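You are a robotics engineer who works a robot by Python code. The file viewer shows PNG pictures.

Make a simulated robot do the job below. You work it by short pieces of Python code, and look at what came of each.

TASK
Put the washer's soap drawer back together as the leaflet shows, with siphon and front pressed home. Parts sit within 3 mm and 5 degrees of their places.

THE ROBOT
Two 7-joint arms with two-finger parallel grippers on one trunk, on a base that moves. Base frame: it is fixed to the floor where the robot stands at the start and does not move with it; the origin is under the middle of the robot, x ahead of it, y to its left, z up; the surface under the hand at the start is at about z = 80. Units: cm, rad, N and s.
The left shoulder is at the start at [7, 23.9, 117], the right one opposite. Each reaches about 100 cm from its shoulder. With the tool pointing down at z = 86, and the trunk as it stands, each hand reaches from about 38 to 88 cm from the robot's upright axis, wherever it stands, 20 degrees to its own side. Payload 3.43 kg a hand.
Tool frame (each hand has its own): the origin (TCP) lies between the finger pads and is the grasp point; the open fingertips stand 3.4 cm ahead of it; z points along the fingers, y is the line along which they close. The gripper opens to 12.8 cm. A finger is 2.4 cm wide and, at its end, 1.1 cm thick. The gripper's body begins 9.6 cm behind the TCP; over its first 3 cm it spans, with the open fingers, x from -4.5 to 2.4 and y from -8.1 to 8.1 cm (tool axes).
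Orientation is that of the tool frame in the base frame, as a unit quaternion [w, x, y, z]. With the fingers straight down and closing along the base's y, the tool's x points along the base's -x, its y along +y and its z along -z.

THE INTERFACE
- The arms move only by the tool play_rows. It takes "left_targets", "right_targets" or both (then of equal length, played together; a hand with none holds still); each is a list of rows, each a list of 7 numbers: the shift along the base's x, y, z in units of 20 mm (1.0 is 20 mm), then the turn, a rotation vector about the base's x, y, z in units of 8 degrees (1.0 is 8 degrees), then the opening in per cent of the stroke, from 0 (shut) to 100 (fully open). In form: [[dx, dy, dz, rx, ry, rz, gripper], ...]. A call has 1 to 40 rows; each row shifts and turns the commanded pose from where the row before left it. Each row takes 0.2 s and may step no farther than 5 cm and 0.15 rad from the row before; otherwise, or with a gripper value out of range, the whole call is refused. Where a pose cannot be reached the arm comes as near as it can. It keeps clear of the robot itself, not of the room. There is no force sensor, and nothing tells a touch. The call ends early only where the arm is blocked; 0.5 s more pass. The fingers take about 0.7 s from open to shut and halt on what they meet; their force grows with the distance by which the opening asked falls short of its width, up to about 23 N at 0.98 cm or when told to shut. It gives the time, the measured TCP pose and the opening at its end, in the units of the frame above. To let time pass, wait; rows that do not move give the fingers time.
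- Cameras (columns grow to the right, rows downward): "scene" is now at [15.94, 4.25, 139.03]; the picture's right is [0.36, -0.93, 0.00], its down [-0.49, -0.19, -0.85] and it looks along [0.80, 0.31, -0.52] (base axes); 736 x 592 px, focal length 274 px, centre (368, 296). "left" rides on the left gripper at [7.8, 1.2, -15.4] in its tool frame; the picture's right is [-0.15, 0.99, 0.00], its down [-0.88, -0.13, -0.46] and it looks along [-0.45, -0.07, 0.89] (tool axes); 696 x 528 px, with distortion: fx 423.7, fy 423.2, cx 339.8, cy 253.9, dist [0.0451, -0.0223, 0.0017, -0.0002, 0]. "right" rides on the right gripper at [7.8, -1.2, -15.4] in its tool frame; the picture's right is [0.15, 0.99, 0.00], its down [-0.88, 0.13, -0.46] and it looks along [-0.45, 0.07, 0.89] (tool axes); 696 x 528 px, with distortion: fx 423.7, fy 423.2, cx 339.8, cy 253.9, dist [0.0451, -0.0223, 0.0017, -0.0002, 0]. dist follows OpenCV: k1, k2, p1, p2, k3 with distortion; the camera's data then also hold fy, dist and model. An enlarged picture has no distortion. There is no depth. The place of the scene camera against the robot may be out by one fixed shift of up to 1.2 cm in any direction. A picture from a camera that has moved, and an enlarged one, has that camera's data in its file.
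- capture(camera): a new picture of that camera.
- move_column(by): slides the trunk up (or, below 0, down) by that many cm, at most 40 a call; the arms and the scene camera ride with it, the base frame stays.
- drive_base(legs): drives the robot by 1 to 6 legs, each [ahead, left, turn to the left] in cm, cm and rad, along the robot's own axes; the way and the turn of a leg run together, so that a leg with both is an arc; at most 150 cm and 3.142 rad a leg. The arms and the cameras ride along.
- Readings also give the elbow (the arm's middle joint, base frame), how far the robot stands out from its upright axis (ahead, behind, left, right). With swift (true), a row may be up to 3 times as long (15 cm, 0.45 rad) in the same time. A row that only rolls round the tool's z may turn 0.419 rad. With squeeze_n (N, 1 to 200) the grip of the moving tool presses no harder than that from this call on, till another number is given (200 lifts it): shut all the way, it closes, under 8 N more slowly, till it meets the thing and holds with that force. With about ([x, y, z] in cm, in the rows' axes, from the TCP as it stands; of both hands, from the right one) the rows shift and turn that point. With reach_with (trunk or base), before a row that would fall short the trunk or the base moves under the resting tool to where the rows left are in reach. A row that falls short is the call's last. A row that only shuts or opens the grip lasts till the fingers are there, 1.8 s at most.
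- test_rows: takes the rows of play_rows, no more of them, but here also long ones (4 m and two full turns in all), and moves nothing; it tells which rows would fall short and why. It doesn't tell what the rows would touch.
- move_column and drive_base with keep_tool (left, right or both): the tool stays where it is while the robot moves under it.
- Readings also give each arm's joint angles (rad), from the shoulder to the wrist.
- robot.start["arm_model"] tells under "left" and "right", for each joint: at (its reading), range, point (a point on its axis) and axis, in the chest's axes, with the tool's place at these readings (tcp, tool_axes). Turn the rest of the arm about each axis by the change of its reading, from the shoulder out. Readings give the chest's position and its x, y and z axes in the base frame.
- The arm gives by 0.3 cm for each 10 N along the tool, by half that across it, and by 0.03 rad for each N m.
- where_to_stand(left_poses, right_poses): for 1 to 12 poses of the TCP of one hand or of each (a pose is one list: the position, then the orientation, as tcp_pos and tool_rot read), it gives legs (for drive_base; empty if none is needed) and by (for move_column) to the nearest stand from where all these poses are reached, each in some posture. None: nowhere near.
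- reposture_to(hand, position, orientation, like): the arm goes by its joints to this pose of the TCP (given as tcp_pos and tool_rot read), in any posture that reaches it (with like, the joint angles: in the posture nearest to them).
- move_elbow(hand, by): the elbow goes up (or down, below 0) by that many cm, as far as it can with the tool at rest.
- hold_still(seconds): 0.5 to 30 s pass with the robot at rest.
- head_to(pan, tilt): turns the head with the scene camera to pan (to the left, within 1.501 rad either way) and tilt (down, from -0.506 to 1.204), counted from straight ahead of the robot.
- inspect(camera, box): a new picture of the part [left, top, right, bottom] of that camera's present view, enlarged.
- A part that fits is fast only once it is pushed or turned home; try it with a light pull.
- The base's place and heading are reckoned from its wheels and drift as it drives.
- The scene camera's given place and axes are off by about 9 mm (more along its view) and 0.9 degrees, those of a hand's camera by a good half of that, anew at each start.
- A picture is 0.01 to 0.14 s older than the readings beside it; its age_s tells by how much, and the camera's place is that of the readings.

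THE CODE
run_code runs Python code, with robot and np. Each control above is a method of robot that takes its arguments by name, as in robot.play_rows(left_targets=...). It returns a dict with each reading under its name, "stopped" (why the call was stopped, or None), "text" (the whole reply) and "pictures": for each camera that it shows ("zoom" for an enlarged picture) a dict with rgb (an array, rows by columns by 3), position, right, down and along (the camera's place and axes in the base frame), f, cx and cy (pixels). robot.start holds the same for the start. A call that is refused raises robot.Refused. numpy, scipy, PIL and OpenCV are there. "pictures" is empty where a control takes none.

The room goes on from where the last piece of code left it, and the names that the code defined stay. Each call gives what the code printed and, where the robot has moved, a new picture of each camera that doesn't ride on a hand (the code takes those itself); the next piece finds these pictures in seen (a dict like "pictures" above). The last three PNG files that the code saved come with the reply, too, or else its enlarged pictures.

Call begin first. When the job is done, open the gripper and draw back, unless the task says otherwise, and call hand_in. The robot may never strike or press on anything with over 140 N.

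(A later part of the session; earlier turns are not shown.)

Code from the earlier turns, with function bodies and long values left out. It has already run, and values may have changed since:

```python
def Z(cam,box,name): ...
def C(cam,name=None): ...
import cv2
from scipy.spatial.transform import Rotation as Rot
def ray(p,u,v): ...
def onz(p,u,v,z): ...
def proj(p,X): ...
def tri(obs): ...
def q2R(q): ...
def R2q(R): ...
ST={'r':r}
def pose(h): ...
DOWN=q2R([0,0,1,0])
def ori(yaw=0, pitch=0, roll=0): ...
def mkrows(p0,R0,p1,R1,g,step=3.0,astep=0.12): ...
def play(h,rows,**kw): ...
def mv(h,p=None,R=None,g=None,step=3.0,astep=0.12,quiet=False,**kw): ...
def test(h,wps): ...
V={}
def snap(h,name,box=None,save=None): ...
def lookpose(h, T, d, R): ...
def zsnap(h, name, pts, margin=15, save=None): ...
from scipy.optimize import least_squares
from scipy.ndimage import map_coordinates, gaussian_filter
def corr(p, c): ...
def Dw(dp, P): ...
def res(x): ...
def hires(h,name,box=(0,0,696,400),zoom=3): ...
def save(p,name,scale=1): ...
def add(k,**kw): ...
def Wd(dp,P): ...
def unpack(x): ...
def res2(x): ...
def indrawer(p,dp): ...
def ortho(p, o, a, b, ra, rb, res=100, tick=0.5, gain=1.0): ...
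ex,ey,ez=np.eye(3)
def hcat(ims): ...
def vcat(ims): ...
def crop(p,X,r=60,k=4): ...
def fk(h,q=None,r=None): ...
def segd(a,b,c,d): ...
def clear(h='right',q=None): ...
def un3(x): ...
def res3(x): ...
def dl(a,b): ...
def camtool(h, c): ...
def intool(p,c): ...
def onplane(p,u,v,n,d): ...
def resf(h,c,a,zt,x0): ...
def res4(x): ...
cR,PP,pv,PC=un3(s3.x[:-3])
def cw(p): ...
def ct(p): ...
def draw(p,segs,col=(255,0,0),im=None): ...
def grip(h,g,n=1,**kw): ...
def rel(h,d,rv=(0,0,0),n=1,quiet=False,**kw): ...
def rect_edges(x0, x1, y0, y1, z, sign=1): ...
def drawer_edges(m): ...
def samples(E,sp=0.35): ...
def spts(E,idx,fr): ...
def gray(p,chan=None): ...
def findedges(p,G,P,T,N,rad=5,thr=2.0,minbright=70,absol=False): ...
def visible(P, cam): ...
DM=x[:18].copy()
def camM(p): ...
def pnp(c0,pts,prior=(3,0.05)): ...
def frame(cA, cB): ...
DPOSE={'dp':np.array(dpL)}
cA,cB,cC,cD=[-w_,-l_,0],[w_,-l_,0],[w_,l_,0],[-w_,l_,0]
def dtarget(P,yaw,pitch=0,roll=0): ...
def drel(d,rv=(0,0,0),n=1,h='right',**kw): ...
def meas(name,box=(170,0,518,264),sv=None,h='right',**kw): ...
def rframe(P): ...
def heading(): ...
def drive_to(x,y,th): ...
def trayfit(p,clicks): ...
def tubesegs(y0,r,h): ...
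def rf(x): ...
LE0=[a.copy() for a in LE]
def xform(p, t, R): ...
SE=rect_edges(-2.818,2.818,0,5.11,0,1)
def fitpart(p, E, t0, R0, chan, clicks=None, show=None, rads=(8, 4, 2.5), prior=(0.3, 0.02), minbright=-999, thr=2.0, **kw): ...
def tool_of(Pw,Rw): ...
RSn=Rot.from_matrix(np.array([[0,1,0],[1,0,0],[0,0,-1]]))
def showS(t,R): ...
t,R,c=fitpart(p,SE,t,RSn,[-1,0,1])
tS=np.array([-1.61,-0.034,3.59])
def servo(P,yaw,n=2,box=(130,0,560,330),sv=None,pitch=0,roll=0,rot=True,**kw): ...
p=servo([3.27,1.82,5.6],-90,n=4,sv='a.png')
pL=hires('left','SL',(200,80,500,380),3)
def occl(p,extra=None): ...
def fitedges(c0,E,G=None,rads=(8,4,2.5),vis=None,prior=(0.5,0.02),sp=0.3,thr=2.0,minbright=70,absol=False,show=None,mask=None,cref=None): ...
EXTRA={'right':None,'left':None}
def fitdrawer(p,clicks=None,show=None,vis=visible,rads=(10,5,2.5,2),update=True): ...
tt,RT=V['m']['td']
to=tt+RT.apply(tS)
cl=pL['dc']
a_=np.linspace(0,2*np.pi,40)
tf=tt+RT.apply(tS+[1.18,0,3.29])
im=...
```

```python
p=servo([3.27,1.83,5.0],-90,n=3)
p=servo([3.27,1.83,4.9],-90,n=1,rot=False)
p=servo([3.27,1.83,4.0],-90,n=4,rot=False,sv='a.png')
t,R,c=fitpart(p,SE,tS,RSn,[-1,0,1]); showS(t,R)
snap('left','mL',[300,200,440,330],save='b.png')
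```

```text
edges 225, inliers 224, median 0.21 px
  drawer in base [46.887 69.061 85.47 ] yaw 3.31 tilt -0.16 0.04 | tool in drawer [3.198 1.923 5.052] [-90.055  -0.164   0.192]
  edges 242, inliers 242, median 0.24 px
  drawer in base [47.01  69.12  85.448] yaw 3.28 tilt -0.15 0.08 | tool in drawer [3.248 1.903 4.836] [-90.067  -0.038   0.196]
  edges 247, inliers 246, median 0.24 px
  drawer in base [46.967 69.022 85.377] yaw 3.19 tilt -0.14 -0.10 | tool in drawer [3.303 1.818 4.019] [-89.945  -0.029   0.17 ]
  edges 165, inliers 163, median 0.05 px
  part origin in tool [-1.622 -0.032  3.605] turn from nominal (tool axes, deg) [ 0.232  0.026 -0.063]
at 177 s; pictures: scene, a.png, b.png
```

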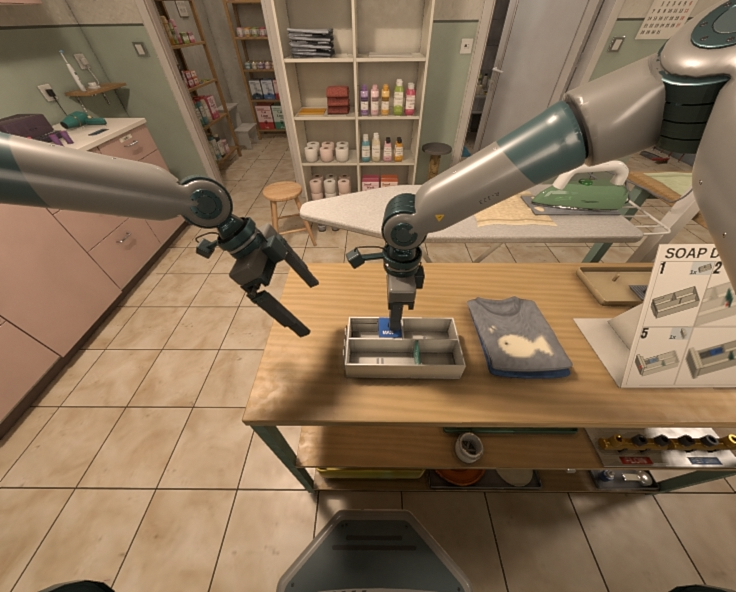

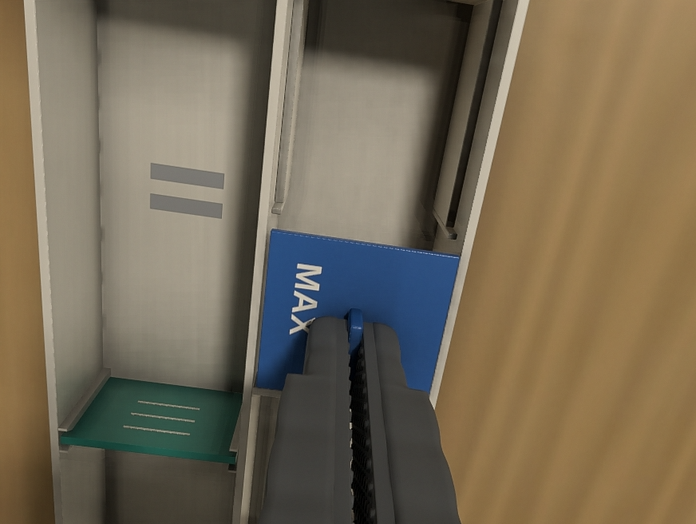

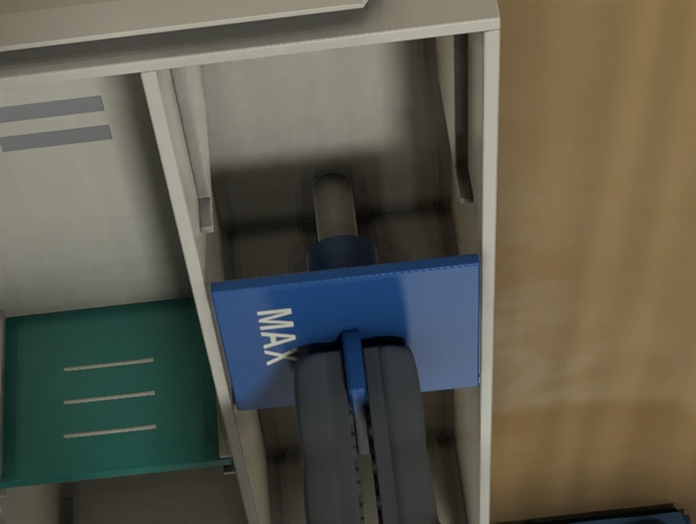

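```python
p=servo([3.28,1.82,3.2],-90,n=3,rot=False)
p=servo([3.28,1.82,2.6],-90,n=3,rot=False)
for i in range(3):
    drel([0,0,-0.3],n=2); p=meas('m',box=(130,0,560,330),sv='a.png')
    t,R,c=fitpart(p,SE,tS,RSn,[-1,0,1]); tt,RT=p['td']; print('   in tool',t,'plate origin in drawer',tt+RT.apply(t))
snap('left','mL',[300,190,440,320],save='b.png')
```

```text
edges 238, inliers 238, median 0.22 px
  drawer in base [46.928 68.952 85.532] yaw 3.18 tilt -0.20 0.06 | tool in drawer [3.299 1.852 3.18 ] [-89.904  -0.033  -0.166]
  edges 253, inliers 252, median 0.23 px
  drawer in base [46.859 68.885 85.517] yaw 3.12 tilt -0.19 0.07 | tool in drawer [3.295 1.84  2.646] [-89.858  -0.018  -0.111]
right at [49.94 70.85 87.63] moved [-0.19  0.01 -0.39] turned [-0.001 -0.     0.245] gap 0.31 t 179.7
  edges 232, inliers 231, median 0.19 px
  drawer in base [46.846 68.856 85.425] yaw 3.01 tilt -0.15 0.00 | tool in drawer [3.225 1.878 2.321] [-89.785  -0.004  -0.249]
  edges 164, inliers 163, median 0.03 px
   in tool [-1.644 -0.036  3.679] plate origin in drawer [ 3.195  0.218 -1.351]
right at [50.01 70.92 87.58] moved [ 0.07  0.07 -0.05] turned [-0.083  0.079 -0.   ] gap 0.31 t 180.3
  edges 227, inliers 226, median 0.23 px
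  drawer in base [46.961 68.923 85.336] yaw 3.10 tilt -0.17 0.09 | tool in drawer [3.225 1.918 2.172] [-89.817   0.     -0.168]
  edges 164, inliers 161, median 0.03 px
   in tool [-1.644 -0.034  3.674] plate origin in drawer [ 3.196  0.263 -1.498]
right at [50.01 70.91 87.56] moved [ 0.   -0.01 -0.02] turned [0. 0. 0.] gap 0.31 t 180.8
  edges 229, inliers 229, median 0.21 px
  drawer in base [46.931 68.933 85.388] yaw 3.12 tilt -0.16 0.16 | tool in drawer [3.264 1.898 2.094] [-89.847  -0.045  -0.262]
  edges 164, inliers 162, median 0.18 px
   in tool [-1.648 -0.037  3.685] plate origin in drawer [ 3.235  0.233 -1.584]
at 181 s; pictures: scene, a.png, b.png
```

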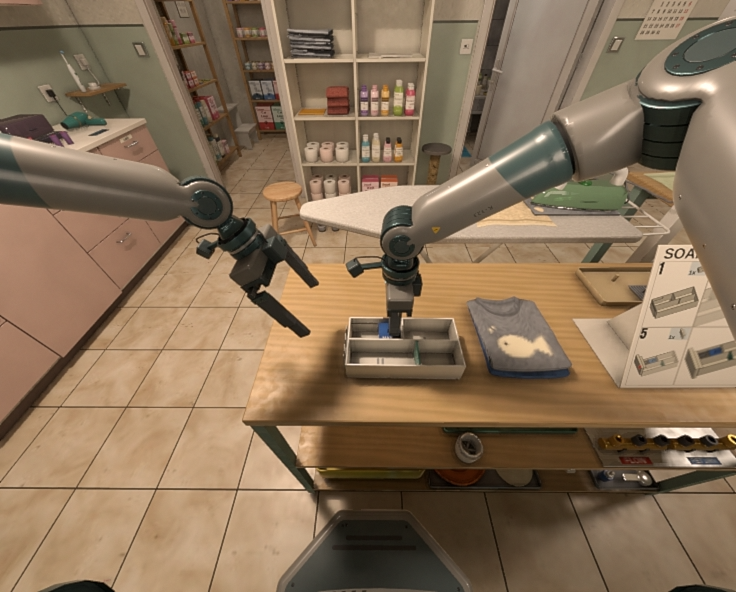

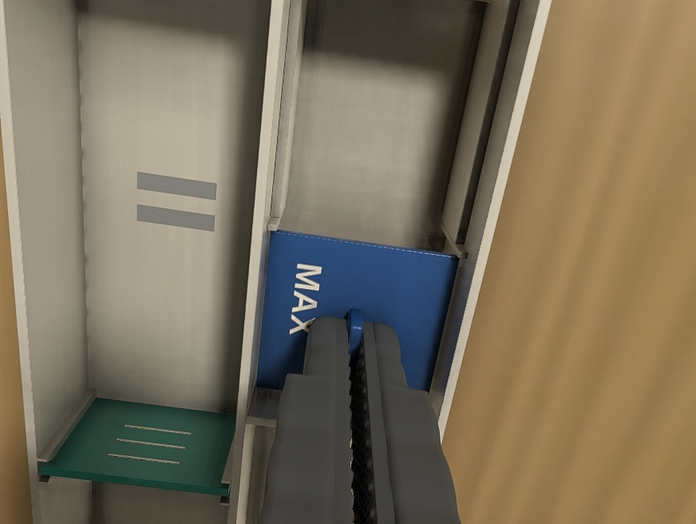

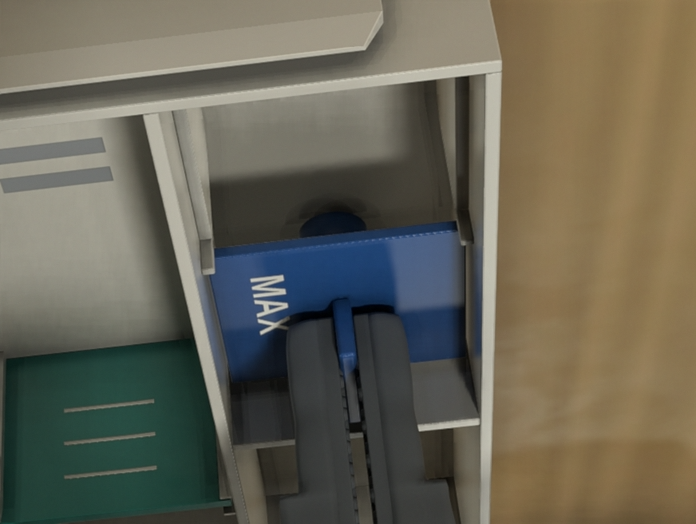

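```python
pL=hires('left','SL',(200,80,500,380),2); cl=fitdrawer(pL,update=False)
def withpose(p,c):
    q=dict(p)
    for k in('position','right','down','along'): q[k]=c[k]
    return q
def plateZ(sv=None):
    z=withpose(robot.inspect(camera='left',box=[300,190,440,320])['pictures']['zoom'],cl)
    G=gray(z,[-1,0,1]); out=[]
    # lower front edge of the plate, taken at Y=5.33
    for X in (1.3,1.8,4.8,5.3):
        zs=np.arange(-2.6,-0.8,0.005); uv=proj(z,np.stack([0*zs+X,0*zs+5.33,zs],1)); pr=map_coordinates(G,[uv[:,1],uv[:,0]],order=1)
        out.append(zs[5:-5][np.argmax(pr[10:]-pr[:-10])])
    # tube foot
    zs=np.arange(-5.6,-4.0,0.005); uv=proj(z,np.stack([0*zs+3.245,0*zs+1.39+0.82,zs],1)); pr=map_coordinates(G,[uv[:,1],uv[:,0]],order=1)
    print('   plate lower edge Z',np.array(out),'tube foot Z %.2f'%zs[5:-5][np.argmax(pr[10:]-pr[:-10])])
    if sv: save(z,sv)
plateZ()
for i in range(2):
    drel([0,0,-0.3],n=2); plateZ('b.png')
p=meas('m',box=(130,0,560,330),sv='a.png')
```

```text
edges 540, inliers 539, median 0.25 px
  drawer in base [46.912 68.913 85.893] yaw 3.17 tilt -0.12 -0.23 | tool in drawer [ 2.728 21.364 10.114] [-88.671  -0.691 -26.757]
   plate lower edge Z [-1.86 -1.87 -1.88 -1.89] tube foot Z -4.17
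right at [50.   70.91 87.56] moved [-0.01  0.    0.  ] turned [ 0.005 -0.162 -0.083] gap 0.31 t 181.4
   plate lower edge Z [-1.86  -1.865 -1.875 -1.865] tube foot Z -4.17
right at [50.   70.92 87.56] moved [0.   0.01 0.  ] turned [-0.078 -0.084 -0.162] gap 0.31 t 181.9
   plate lower edge Z [-1.86 -1.87 -1.88 -1.87] tube foot Z -4.18
  edges 231, inliers 231, median 0.20 px
  drawer in base [46.872 68.898 85.457] yaw 3.12 tilt -0.11 0.03 | tool in drawer [3.254 1.901 2.095] [-89.843  -0.247  -0.284]
at 182 s; pictures: scene, b.png, a.png
```

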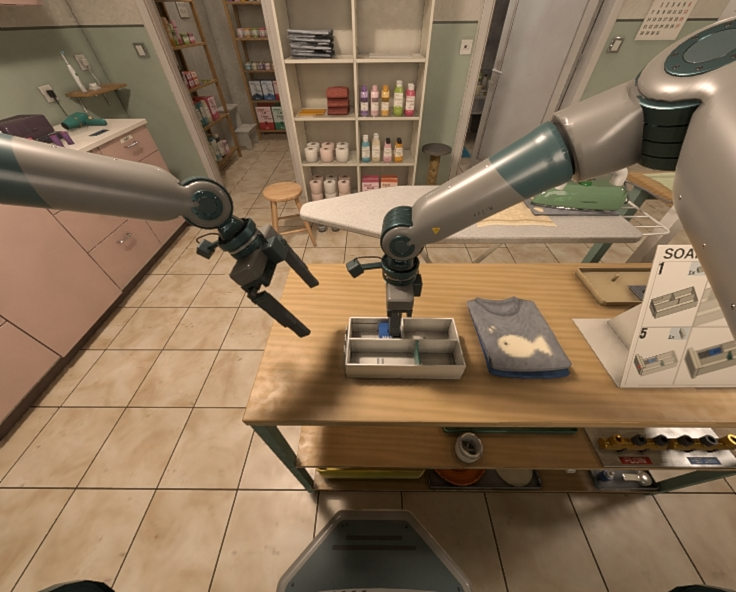

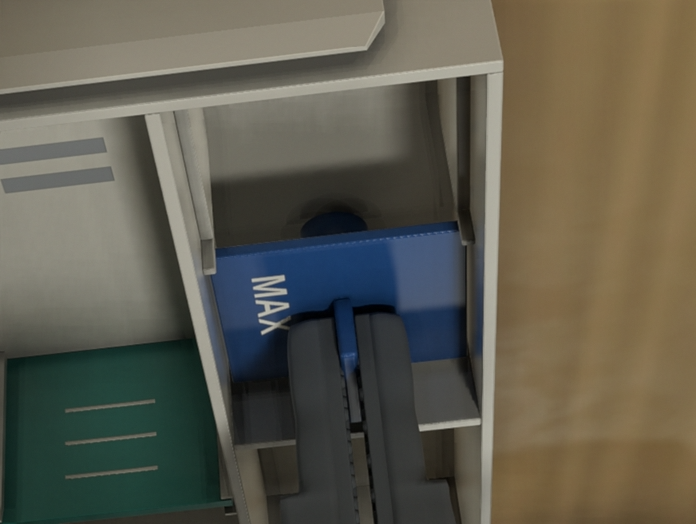

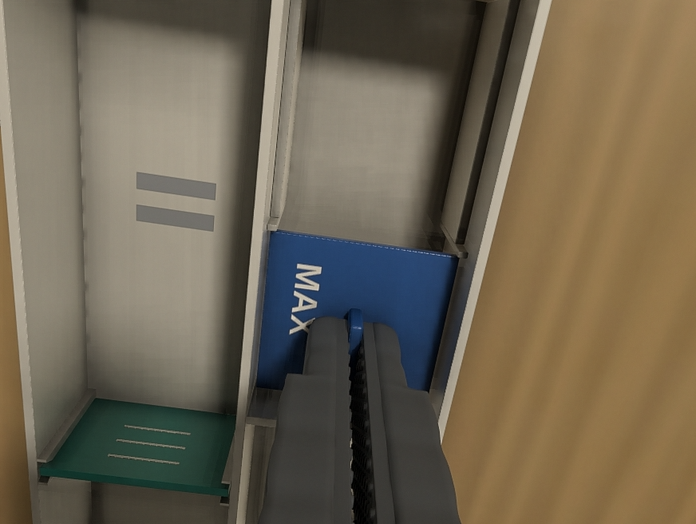

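```python
z=withpose(robot.inspect(camera='left',box=[320,215,410,285])['pictures']['zoom'],cl)
circ=lambda c,r:np.array(c)+np.stack([r*np.cos(a_),r*np.sin(a_),0*a_],1)
im=np.clip((z['rgb']/255.)**0.55*290,0,255).astype(np.uint8)
save(im,'a.png')
save(draw(z,[circ([3.245,1.39,-5.03],0.83)],im=im.copy()),'b.png')
print(ST['r']['text'])
```

```text
time: 181.9
left_tcp_pos: [48.37, 90.7, 95.94]
left_tool_rot: [0.172, 0.659, 0.715, -0.157]
left_finger_gap: 12.79
left_joint angles: [-1.091, 2.368, 0.906, 2.03, 2.049, -0.742, -0.635]
left_elbow: [28.46, 125.88, 130.42]
right_tcp_pos: [50.0, 70.92, 87.56]
right_tool_rot: [0.004, 0.687, 0.727, 0.001]
right_finger_gap: 0.31
right_joint angles: [1.937, 0.241, -2.227, 1.88, -1.361, 0.948, -0.103]
right_elbow: [45.13, 43.55, 130.64]
right joints allow a turn about the tool's z of: [3.316, -2.793]
trunk travel left (down, up): [-65.1, 28.9]
robot x, y, heading: [-4.14, 71.09, 0.068]
stands out: [62.1, 29.9, 60.5, 39.1]
chest position: [-4.06, 71.68, 117.0]
chest axes: [[0.9974, 0.0714, -0.0026], [-0.0714, 0.9974, -0.0008], [0.0026, 0.001, 1.0]]
head pan, tilt: [0.002, 0.798]
at 182 s; pictures: a.png, b.png
```

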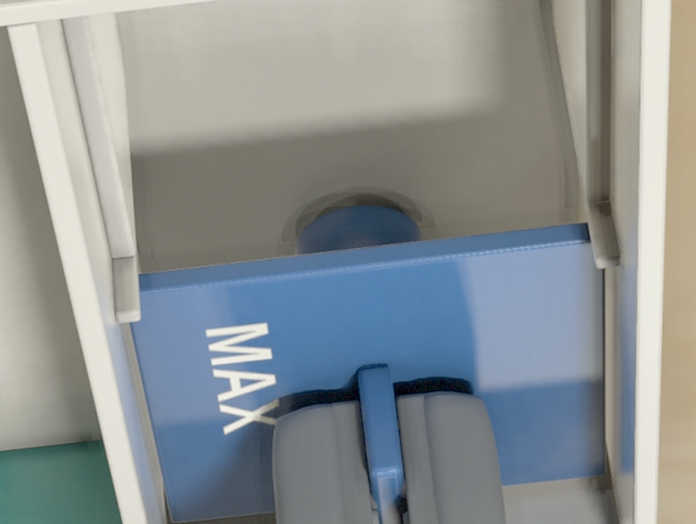

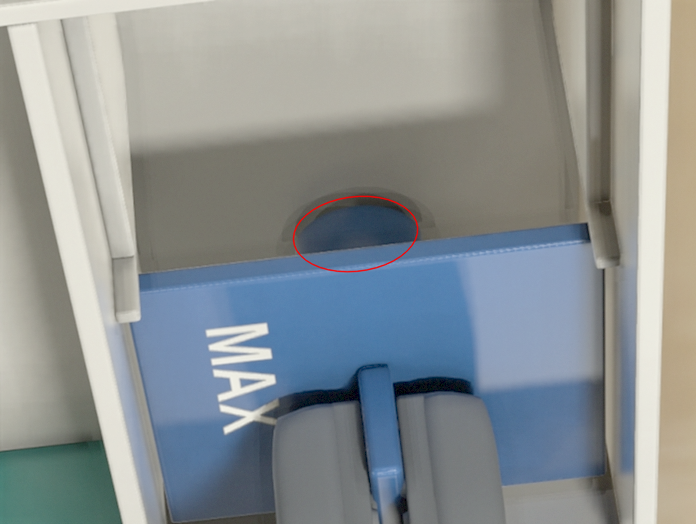

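```python
drel([0,0,0.3],n=2); plateZ()
drel([0,0,0.3],n=2); plateZ()
print(ST['r']['text'])
```

```text
right at [50.   70.92 87.56] moved [0. 0. 0.] turned [0. 0. 0.] gap 0.31 t 182.4
   plate lower edge Z [-1.86  -1.87  -1.88  -1.885] tube foot Z -4.17
right at [50.01 70.92 87.56] moved [0.01 0.   0.  ] turned [-0.005  0.162  0.162] gap 0.31 t 183.0
   plate lower edge Z [-1.86 -1.87 -1.88 -1.89] tube foot Z -4.18
time: 183.0
left_tcp_pos: [48.42, 90.69, 95.93]
left_tool_rot: [0.171, 0.66, 0.715, -0.158]
left_finger_gap: 12.79
left_joint angles: [-1.089, 2.368, 0.906, 2.032, 2.051, -0.744, -0.635]
left_elbow: [28.46, 125.88, 130.42]
right_tcp_pos: [50.01, 70.92, 87.56]
right_tool_rot: [0.003, 0.686, 0.728, 0.0]
right_finger_gap: 0.31
right_joint angles: [1.937, 0.243, -2.225, 1.88, -1.358, 0.951, -0.106]
right_elbow: [44.91, 43.39, 130.64]
right joints allow a turn about the tool's z of: [3.316, -2.793]
trunk travel left (down, up): [-65.1, 28.9]
robot x, y, heading: [-4.14, 71.08, 0.068]
stands out: [62.1, 29.9, 60.5, 39.1]
chest position: [-3.85, 71.77, 117.21]
chest axes: [[0.9974, 0.0715, -0.0033], [-0.0715, 0.9974, -0.0008], [0.0033, 0.001, 1.0]]
head pan, tilt: [0.002, 0.798]
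at 183 s; pictures: scene, 345_zoom.png, 347_zoom.png
```

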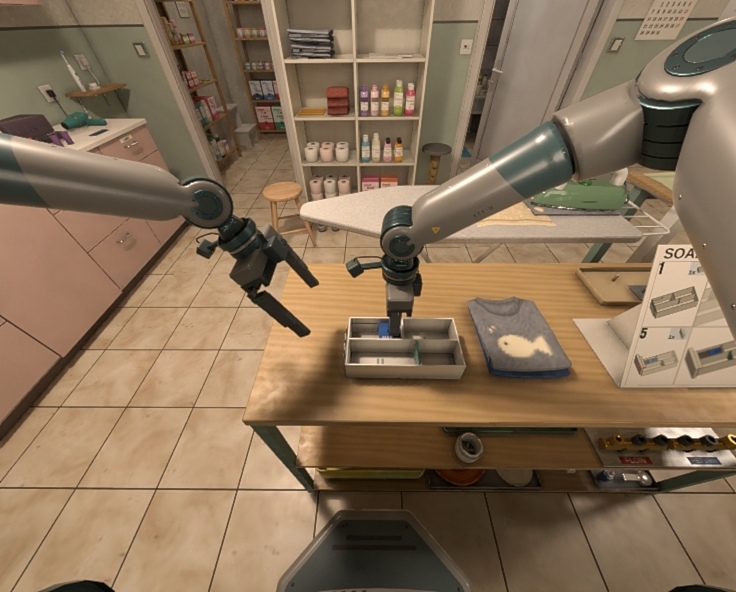

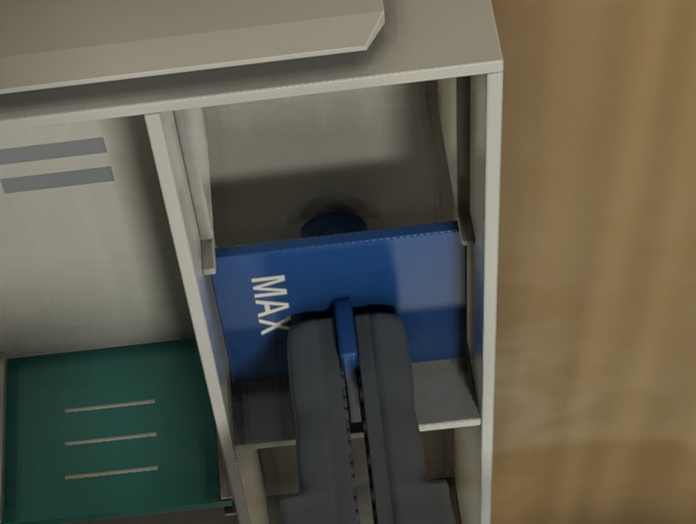

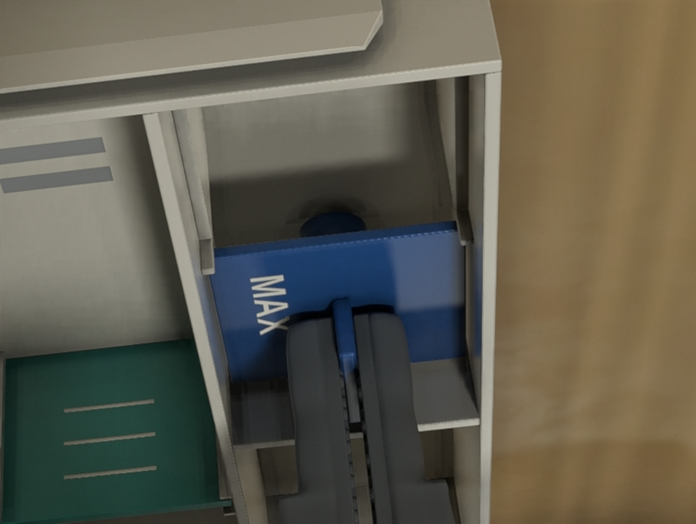

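```python
drel([0,0,0.4],n=2); plateZ()
drel([0,0,0.3],n=2); plateZ('a.png')
p=meas('m',box=(130,0,560,330))
drel([0,0,0.25],n=2); plateZ('b.png')
p=meas('m',box=(130,0,560,330))
t,R,c=fitpart(p,SE,tS,RSn,[-1,0,1]); tt,RT=p['td']; print('   in tool',t,'plate origin in drawer',tt+RT.apply(t))
```

```text
right at [50.02 70.91 87.56] moved [ 0.01 -0.01  0.  ] turned [-0.083  0.079 -0.   ] gap 0.31 t 183.6
   plate lower edge Z [-1.83 -1.84 -1.85 -1.84] tube foot Z -4.14
right at [50.05 71.01 87.75] moved [0.03 0.1  0.19] turned [ 0.167 -0.158 -0.161] gap 0.31 t 184.7
   plate lower edge Z [-1.56 -1.57 -1.55 -1.54] tube foot Z -4.56
  edges 229, inliers 228, median 0.24 px
  drawer in base [46.75  68.933 85.74 ] yaw 3.18 tilt -0.51 0.18 | tool in drawer [3.281 1.894 2.111] [-89.83    0.193  -0.242]
right at [50.28 70.87 88.11] moved [ 0.23 -0.14  0.36] turned [0.078 0.083 0.162] gap 0.31 t 185.4
   plate lower edge Z [-1.295 -1.3   -1.285 -1.27 ] tube foot Z -4.31
  edges 232, inliers 231, median 0.25 px
  drawer in base [47.035 68.809 85.918] yaw 3.16 tilt -0.55 0.18 | tool in drawer [3.282 1.898 2.116] [-89.834   0.243  -0.288]
  edges 164, inliers 162, median 0.03 px
   in tool [-1.649 -0.031  3.687] plate origin in drawer [ 3.241  0.231 -1.563]
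at 185 s; pictures: scene, a.png, b.png
```

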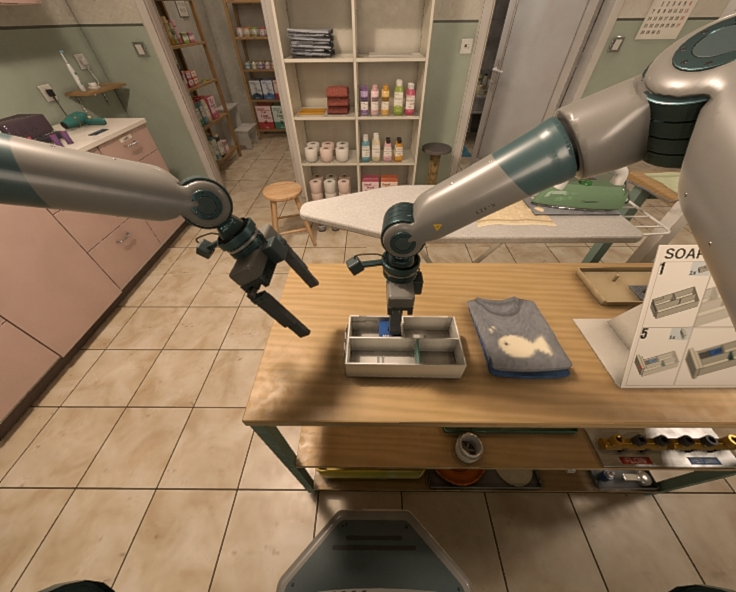

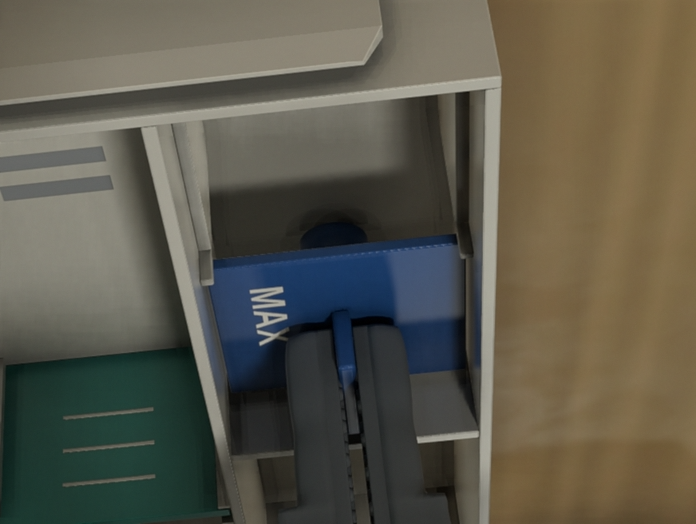

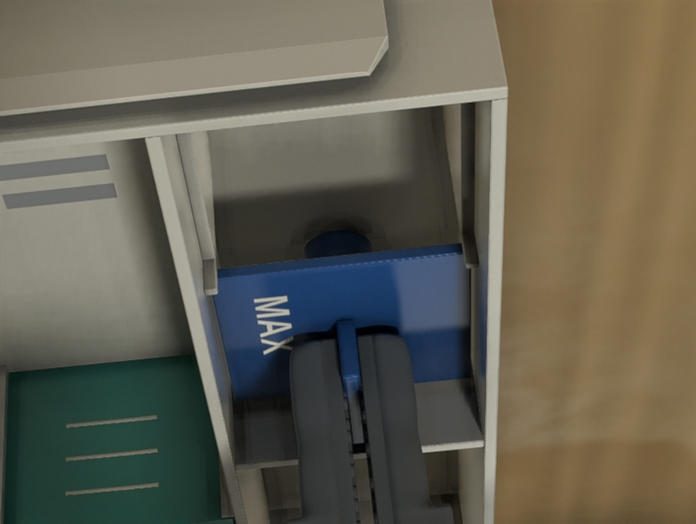

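```python
drel([0,0,-0.62],n=4)
grip('right',10,2)
drel([0,0,7],n=4)
p=meas('m',box=(130,0,560,330),sv='a.png')
plateZ('b.png')
```

```text
right at [50.15 70.95 87.68] moved [-0.13  0.08 -0.43] turned [0.079 0.083 0.   ] gap 0.31 t 186.6
gap 1.31 t 187.3
right at [50.21 70.82 94.68] moved [ 0.07 -0.1   7.18] turned [ 0.005 -0.162  0.   ] gap 1.31 t 188.7
  edges 292, inliers 292, median 0.04 px
  drawer in base [46.955 68.904 85.423] yaw 3.12 tilt -0.09 0.08 | tool in drawer [3.312 1.788 9.105] [-89.809  -0.055  -0.198]
   plate lower edge Z [-1.86 -1.87 -1.88 -1.89] tube foot Z -4.18
at 189 s; pictures: scene, a.png, b.png
```

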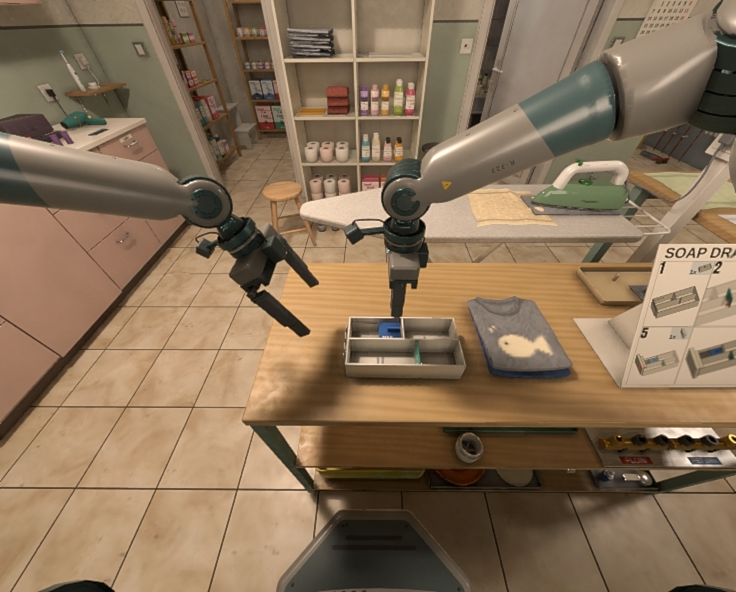

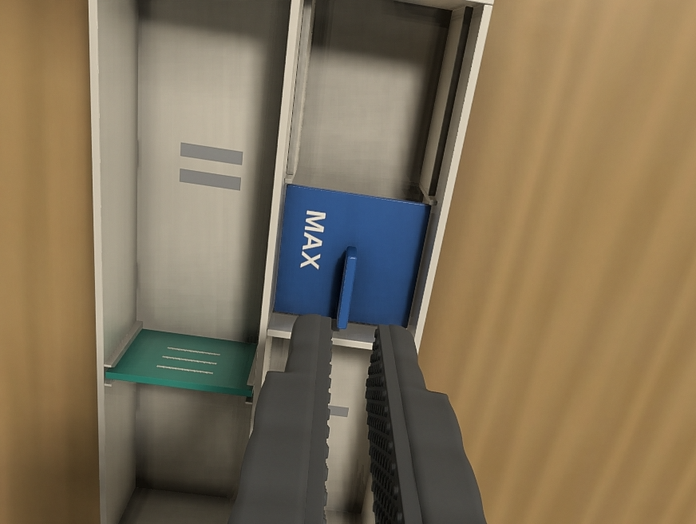

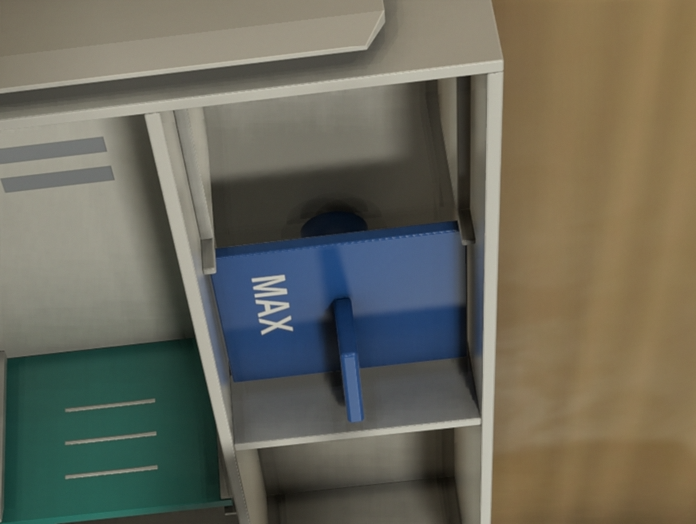

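```python
mv('left',[42,102,104],ori(-70,-10))
mv('left',rframe([44,46,116]),ori(-40))
mv('right',rframe([52,-12,118]),ori(-85),g=20)
drive_to(2.3,11,0.09)
mv('right',[73,2,116],ori(-85)); clear()
mv('right',[73,2,98],ori(-85)); clear()
p=hires('right','G1',(150,0,560,380),2); save(p,'a.png')
```

```text
left at [ 42.06 102.16 103.68] err [ 0.06  0.16 -0.32] rot err [-0.351 -0.13  -0.219] gap 12.79 t 190.6
left at [ 36.71 120.28 116.04] err [0.077 0.317 0.04 ] rot err [ 0.225  0.284 -0.24 ] gap 12.79 t 192.8
right at [ 48.32  62.8  118.09] err [-0.235  0.149  0.09 ] rot err [ 0.472  0.345 -0.056] gap 2.6 t 195.2
base [2.99, 12.14, 0.085] None
right at [ 72.95   1.94 116.29] err [-0.05 -0.06  0.29] rot err [-0.007  0.162  0.106] gap 2.6 t 200.9
axis distances to leaflet top {'upper': np.float64(34.8), 'fore': np.float64(32.8), 'wrist': np.float64(16.1), 'cam': np.float64(28.0)} elbow [ 47.966 -21.518 138.393] wrist [ 72.515   1.656 140.212]
right at [73.19  1.99 97.78] err [ 0.19 -0.01 -0.22] rot err [-0.225 -0.415 -0.218] gap 2.6 t 202.9
axis distances to leaflet top {'upper': np.float64(27.3), 'fore': np.float64(18.7), 'wrist': np.float64(12.9), 'cam': np.float64(13.7)} elbow [ 51.258 -22.68  130.575] wrist [ 72.659   1.943 121.701]
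at 203 s; pictures: scene, a.png
```

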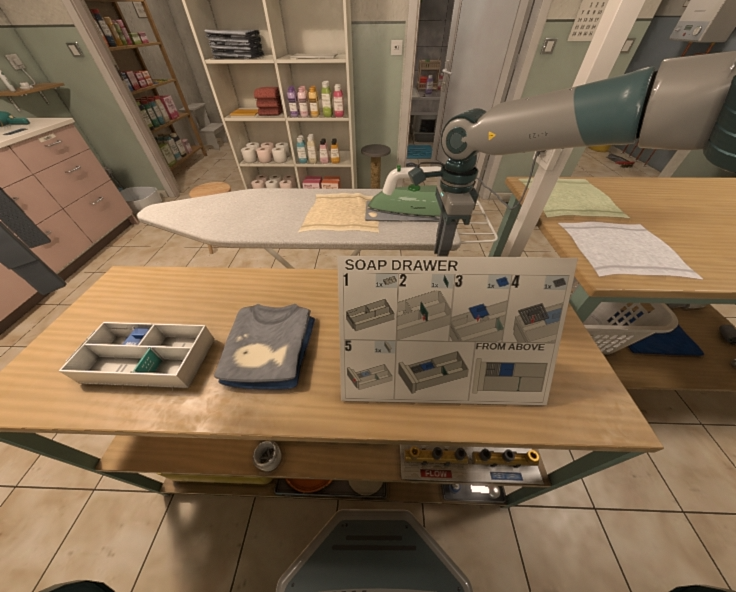

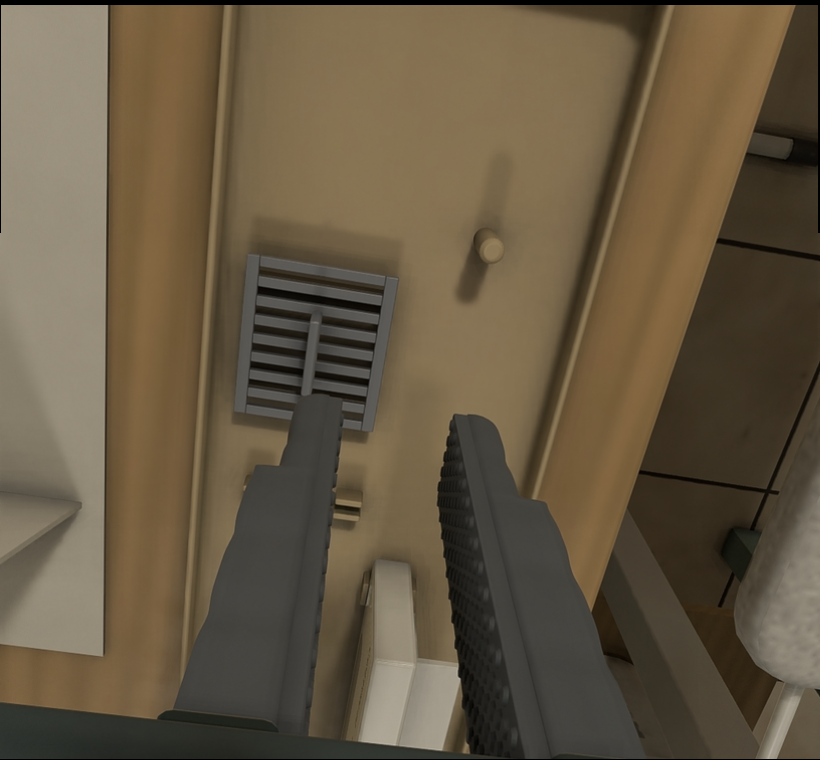

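```python
TF,tyaw=trayfit(V['G1'],dict(Gmp=(247,256),Gpp=(398,279),Gpm=(371,432),Gmm=(233,413),Fmp=(375,660),Fpp=(414,665)))
LE=[TF(a) for a in LE0]
Go=np.mean([PP[k] for k in('Gmm','Gmp','Gpp','Gpm')],0); gyaw=5.3+tyaw
Pg=TF(Go)+[0,0,3.6]; print(Pg)
ST['r']=robot.move_elbow(hand='right',by=5); clear()
mv('right',Pg+[0,0,4],ori(-90+gyaw),step=2); clear()
p=snap('right','G2',[230,110,450,330],save='b.png')
GE=rect_edges(-2.857,2.857,-3.185,3.185,0,1)
GE[1]=([-2.857,3.185,-0.27],[2.857,3.185,-0.27],-ey)
t,R,c=fitpart(p,GE,*tool_of(TF(Go),Rot.from_euler('z',gyaw,degrees=True)),[-1,0,1],show='a.png',prior=(0.3,0.005),mask=None); showS(t,R)
```

```text
tray shift [-1.746 -2.713 -0.096] yaw -1.6117636226389438 max res 1.4357970489788272
[70.656  0.099 84.924]
axis distances to leaflet top {'upper': np.float64(30.3), 'fore': np.float64(20.7), 'wrist': np.float64(14.9), 'cam': np.float64(15.4)} elbow [ 50.123 -19.162 135.542] wrist [ 72.788   1.816 121.785]
right at [70.71  0.34 88.76] err [ 0.054  0.241 -0.164] rot err [ 0.005 -0.162  0.284] gap 2.6 t 205.6
axis distances to leaflet top {'upper': np.float64(22.8), 'fore': np.float64(12.1), 'wrist': np.float64(12.0), 'cam': np.float64(10.9)} elbow [ 51.794 -24.592 126.664] wrist [ 70.16    0.216 112.869]
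  edges 176, inliers 168, median 0.35 px
  part origin in tool [-0.152 -0.021  7.288] turn from nominal (tool axes, deg) [0.083 1.23  0.305]
at 206 s; pictures: scene, b.png, a.png
```

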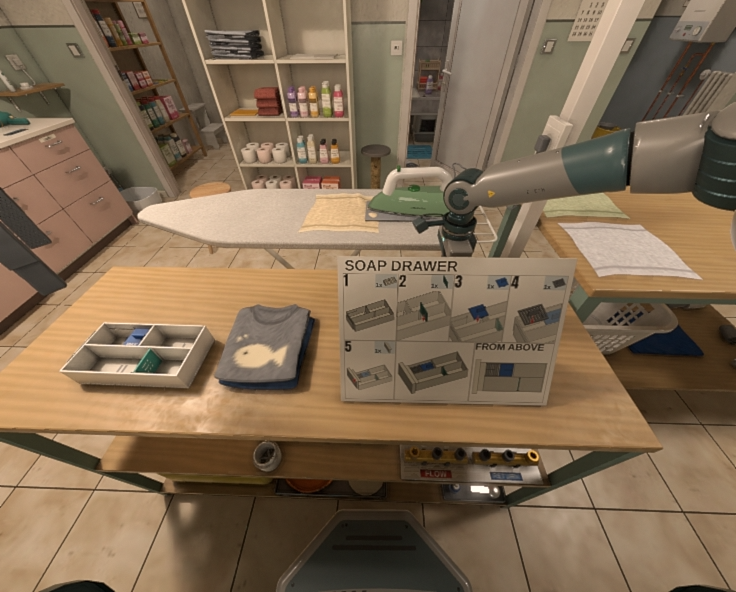

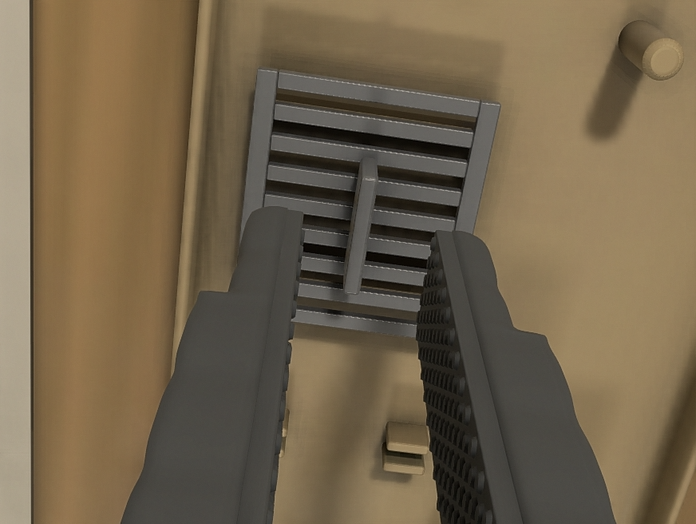

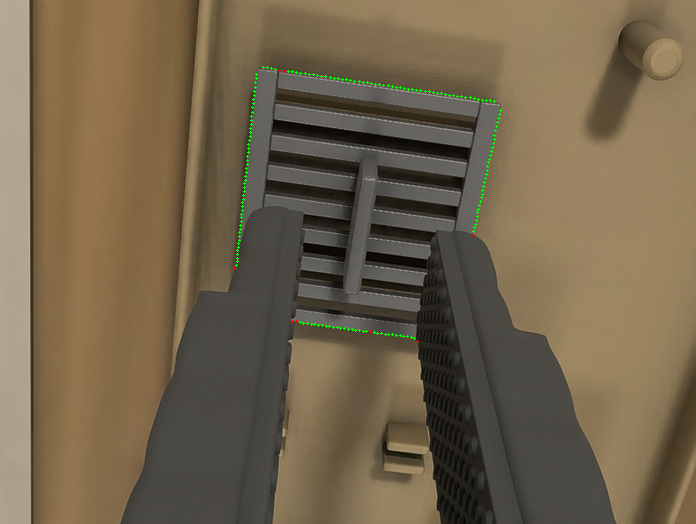

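```python
GE[1]=([-2.857,3.185,-0.06],[2.857,3.185,-0.06],-ey)
def fmask(p): 
    m=np.zeros(p['rgb'].shape[:2],np.uint8); g=max(ST['r']['right_finger_gap'],0)/2; q=ct(p)
    for s_ in(1,-1):
        pts=[[x,s_*y,z] for x in(-1.3,1.3) for y,z in[(g,3.4),(g+1.15,3.4),(g+1.7,0.8),(g+2,-4),(g+2.2,-9.6),(g,-9.6)]]
        cv2.fillConvexPoly(m,cv2.convexHull(proj(q,pts).astype(np.int32)),1)
    return cv2.dilate(m,np.ones((5,5),np.uint8))>0
t,R,c=fitpart(p,GE,t,RSn,[-1,0,1],prior=(0.3,0.005),mask=fmask(p)); showS(t,R)
tcp,RT=pose('right')
rel('right',RT.apply(t-np.array([0,0,4.3])),np.degrees(RT.apply([0,0,np.radians(0.3)])),n=4); clear()
p=snap('right','G3',[230,110,450,330],save='b.png')
t,R,c=fitpart(p,GE,np.array([0,0,4.3]),RSn,[-1,0,1],prior=(0.3,0.005),mask=fmask(p)); showS(t,R)
rel('right',RT.apply(t-np.array([0,0,3.65])),n=3); clear()
p=snap('right','G3',[230,110,450,330],save='a.png')
t,R,c=fitpart(p,GE,np.array([0,0,3.65]),RSn,[-1,0,1],prior=(0.3,0.005),mask=fmask(p)); showS(t,R)
grip('right',8); grip('right',0,2)
rel('right',[0,0,2],n=4)
p=snap('right','G4',[230,110,450,330],save='b.png')
t,R,c=fitpart(p,GE,np.array([0,0,3.65]),RSn,[-1,0,1],prior=(0.3,0.005),mask=fmask(p),show='c.png'); showS(t,R)
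```

```text
edges 150, inliers 150, median 0.18 px
  part origin in tool [-0.101 -0.018  7.239] turn from nominal (tool axes, deg) [-0.073  0.587  0.185]
right at [70.48  0.15 86.29] moved [-0.23 -0.19 -2.47] turned [-0.083  0.078 -0.486] gap 2.6 t 207.0
axis distances to leaflet top {'upper': np.float64(21.3), 'fore': np.float64(10.1), 'wrist': np.float64(11.8), 'cam': np.float64(10.8)} elbow [ 52.152 -24.499 125.097] wrist [ 69.989   0.035 110.164]
  edges 92, inliers 90, median 0.19 px
  part origin in tool [ 0.387 -0.022  3.393] turn from nominal (tool axes, deg) [ 0.076 -0.09  -0.228]
right at [70.28  0.48 86.35] moved [-0.2   0.33  0.06] turned [0. 0. 0.] gap 2.6 t 208.0
axis distances to leaflet top {'upper': np.float64(21.3), 'fore': np.float64(10.2), 'wrist': np.float64(11.8), 'cam': np.float64(10.8)} elbow [ 52.211 -24.282 125.2  ] wrist [ 69.901   0.385 110.314]
  edges 91, inliers 89, median 0.04 px
  part origin in tool [0.05  0.03  3.485] turn from nominal (tool axes, deg) [ 0.048 -0.024 -0.213]
gap 1.0 t 208.5
gap 0.3 t 209.3
right at [70.35  0.57 88.28] moved [0.05 0.1  1.9 ] turned [0. 0. 0.] gap 0.3 t 210.7
  edges 115, inliers 115, median 0.24 px
  part origin in tool [-0.05   0.015  3.639] turn from nominal (tool axes, deg) [ 0.062 -0.031 -0.016]
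at 211 s; pictures: scene, a.png, b.png, c.png
```

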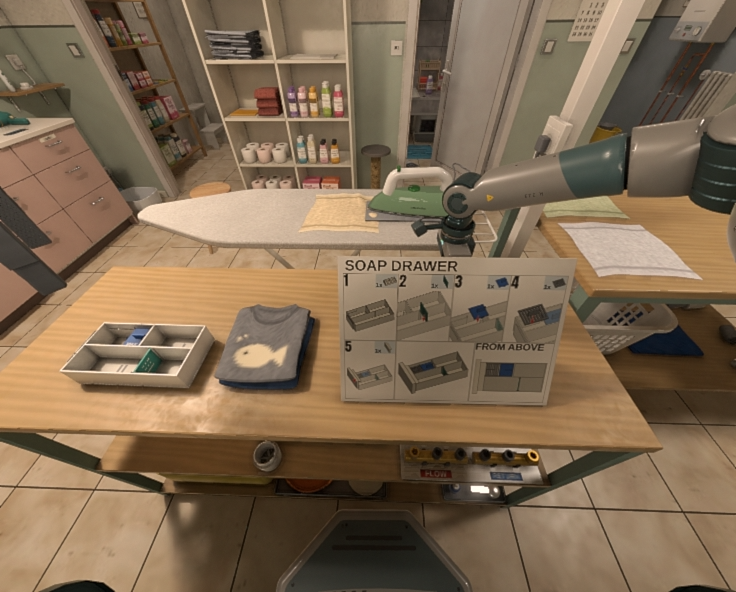

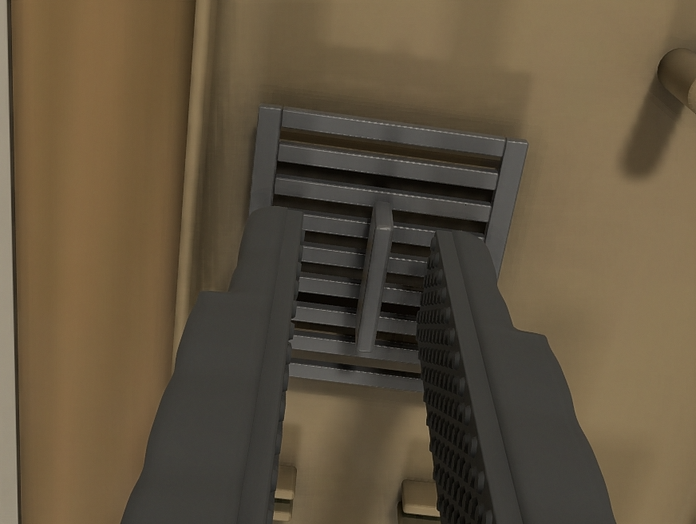

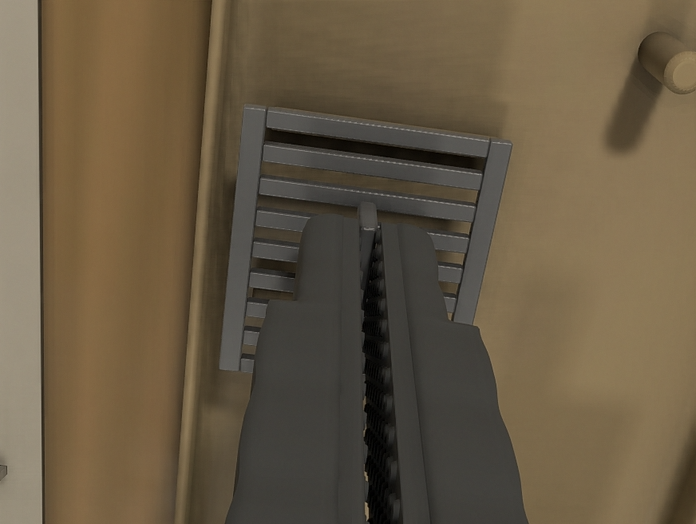

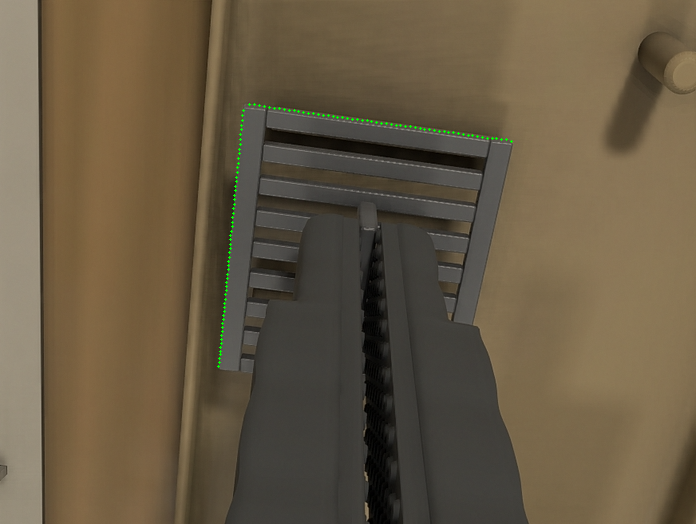

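```python
gc=lambda sx_,sy_:[2.857*sx_,3.185*sy_,0]
t,R,c=fitpart(p,GE,np.array([0,0,4.8]),RSn,[-1,0,1],clicks=[(gc(-1,1),(244,107)),(gc(1,1),(512,143)),(gc(-1,-1),(219,368))],prior=(1,0.005),mask=fmask(p),rads=(4,2.5)); showS(t,R)
rel('right',[0,0,-1.97],n=5)
grip('right',20,2)
p=snap('right','G3',[230,110,450,330],save='b.png')
t,R,c=fitpart(p,GE,t,RSn,[-1,0,1],prior=(1,0.005),mask=fmask(p),show='a.png',rads=(12,6,3,2.5)); showS(t,R)
```

```text
pnp residual 1.15
  edges 156, inliers 156, median 0.04 px
  part origin in tool [-0.313 -0.056  4.659] turn from nominal (tool axes, deg) [ 0.053  0.211 -0.002]
right at [70.33  0.45 86.44] moved [-0.02 -0.12 -1.84] turned [0. 0. 0.] gap 0.3 t 212.3
gap 2.58 t 213.0
  edges 132, inliers 129, median 0.24 px
  part origin in tool [-0.288 -0.052  4.767] turn from nominal (tool axes, deg) [-0.011  0.281 -0.035]
at 213 s; pictures: scene, b.png, a.png
```

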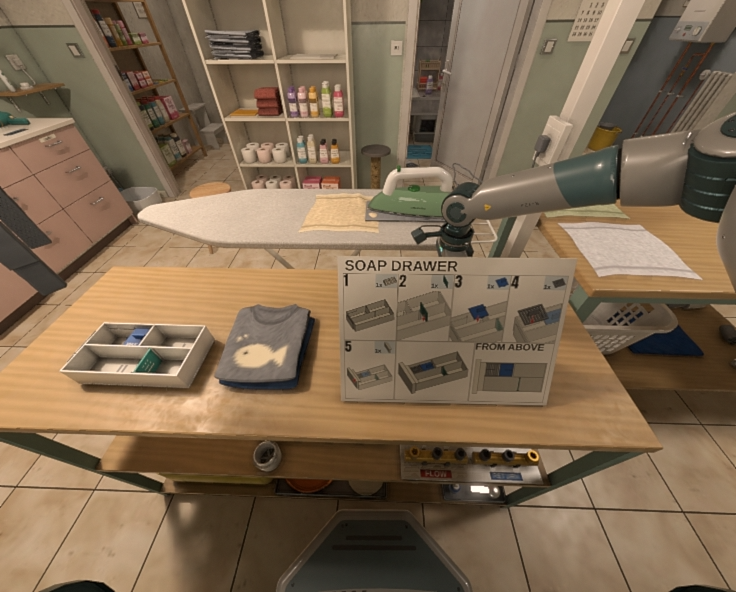

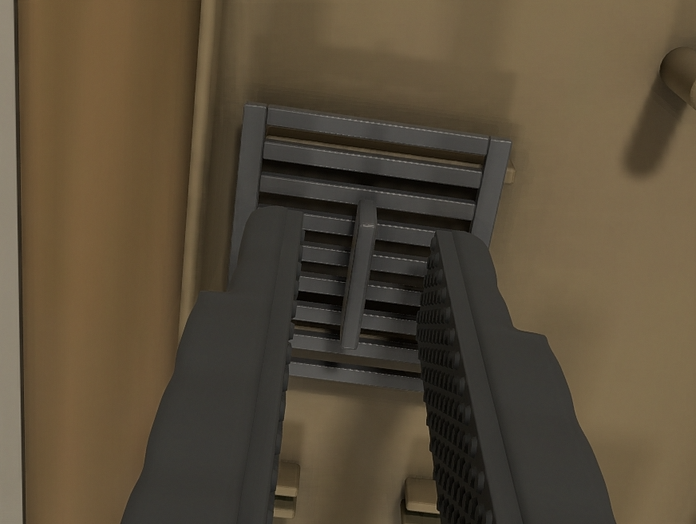

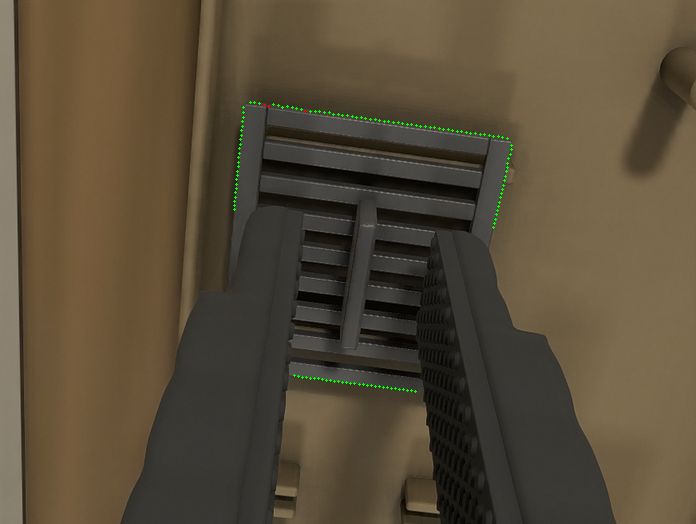

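```python
tcp,RT=pose('right')
rel('right',RT.apply([-0.29,-0.05,1.2]),n=4); clear()
grip('right',8); grip('right',0,2)
rel('right',[0,0,3],n=5)
p=snap('right','G4',[230,110,450,330],save='b.png')
t,R,c=fitpart(p,GE,np.array([0,-0.05,3.6]),RSn,[-1,0,1],prior=(1,0.005),mask=fmask(p),show='a.png',rads=(12,6,3,2.5)); showS(t,R)
```

```text
right at [70.26  0.15 85.07] moved [-0.08 -0.25 -1.4 ] turned [-0.079 -0.083  0.   ] gap 2.58 t 214.4
axis distances to leaflet top {'upper': np.float64(20.5), 'fore': np.float64(9.3), 'wrist': np.float64(11.8), 'cam': np.float64(10.9)} elbow [ 52.306 -24.553 124.211] wrist [ 69.991  -0.034 109.076]
gap 1.01 t 215.0
gap 0.32 t 215.8
right at [70.36  0.08 88.28] moved [ 0.08 -0.03  3.19] turned [0. 0. 0.] gap 0.32 t 217.3
  edges 157, inliers 156, median 0.02 px
  part origin in tool [ 0.093 -0.041  3.457] turn from nominal (tool axes, deg) [-0.006  0.064  0.025]
at 217 s; pictures: scene, b.png, a.png
```

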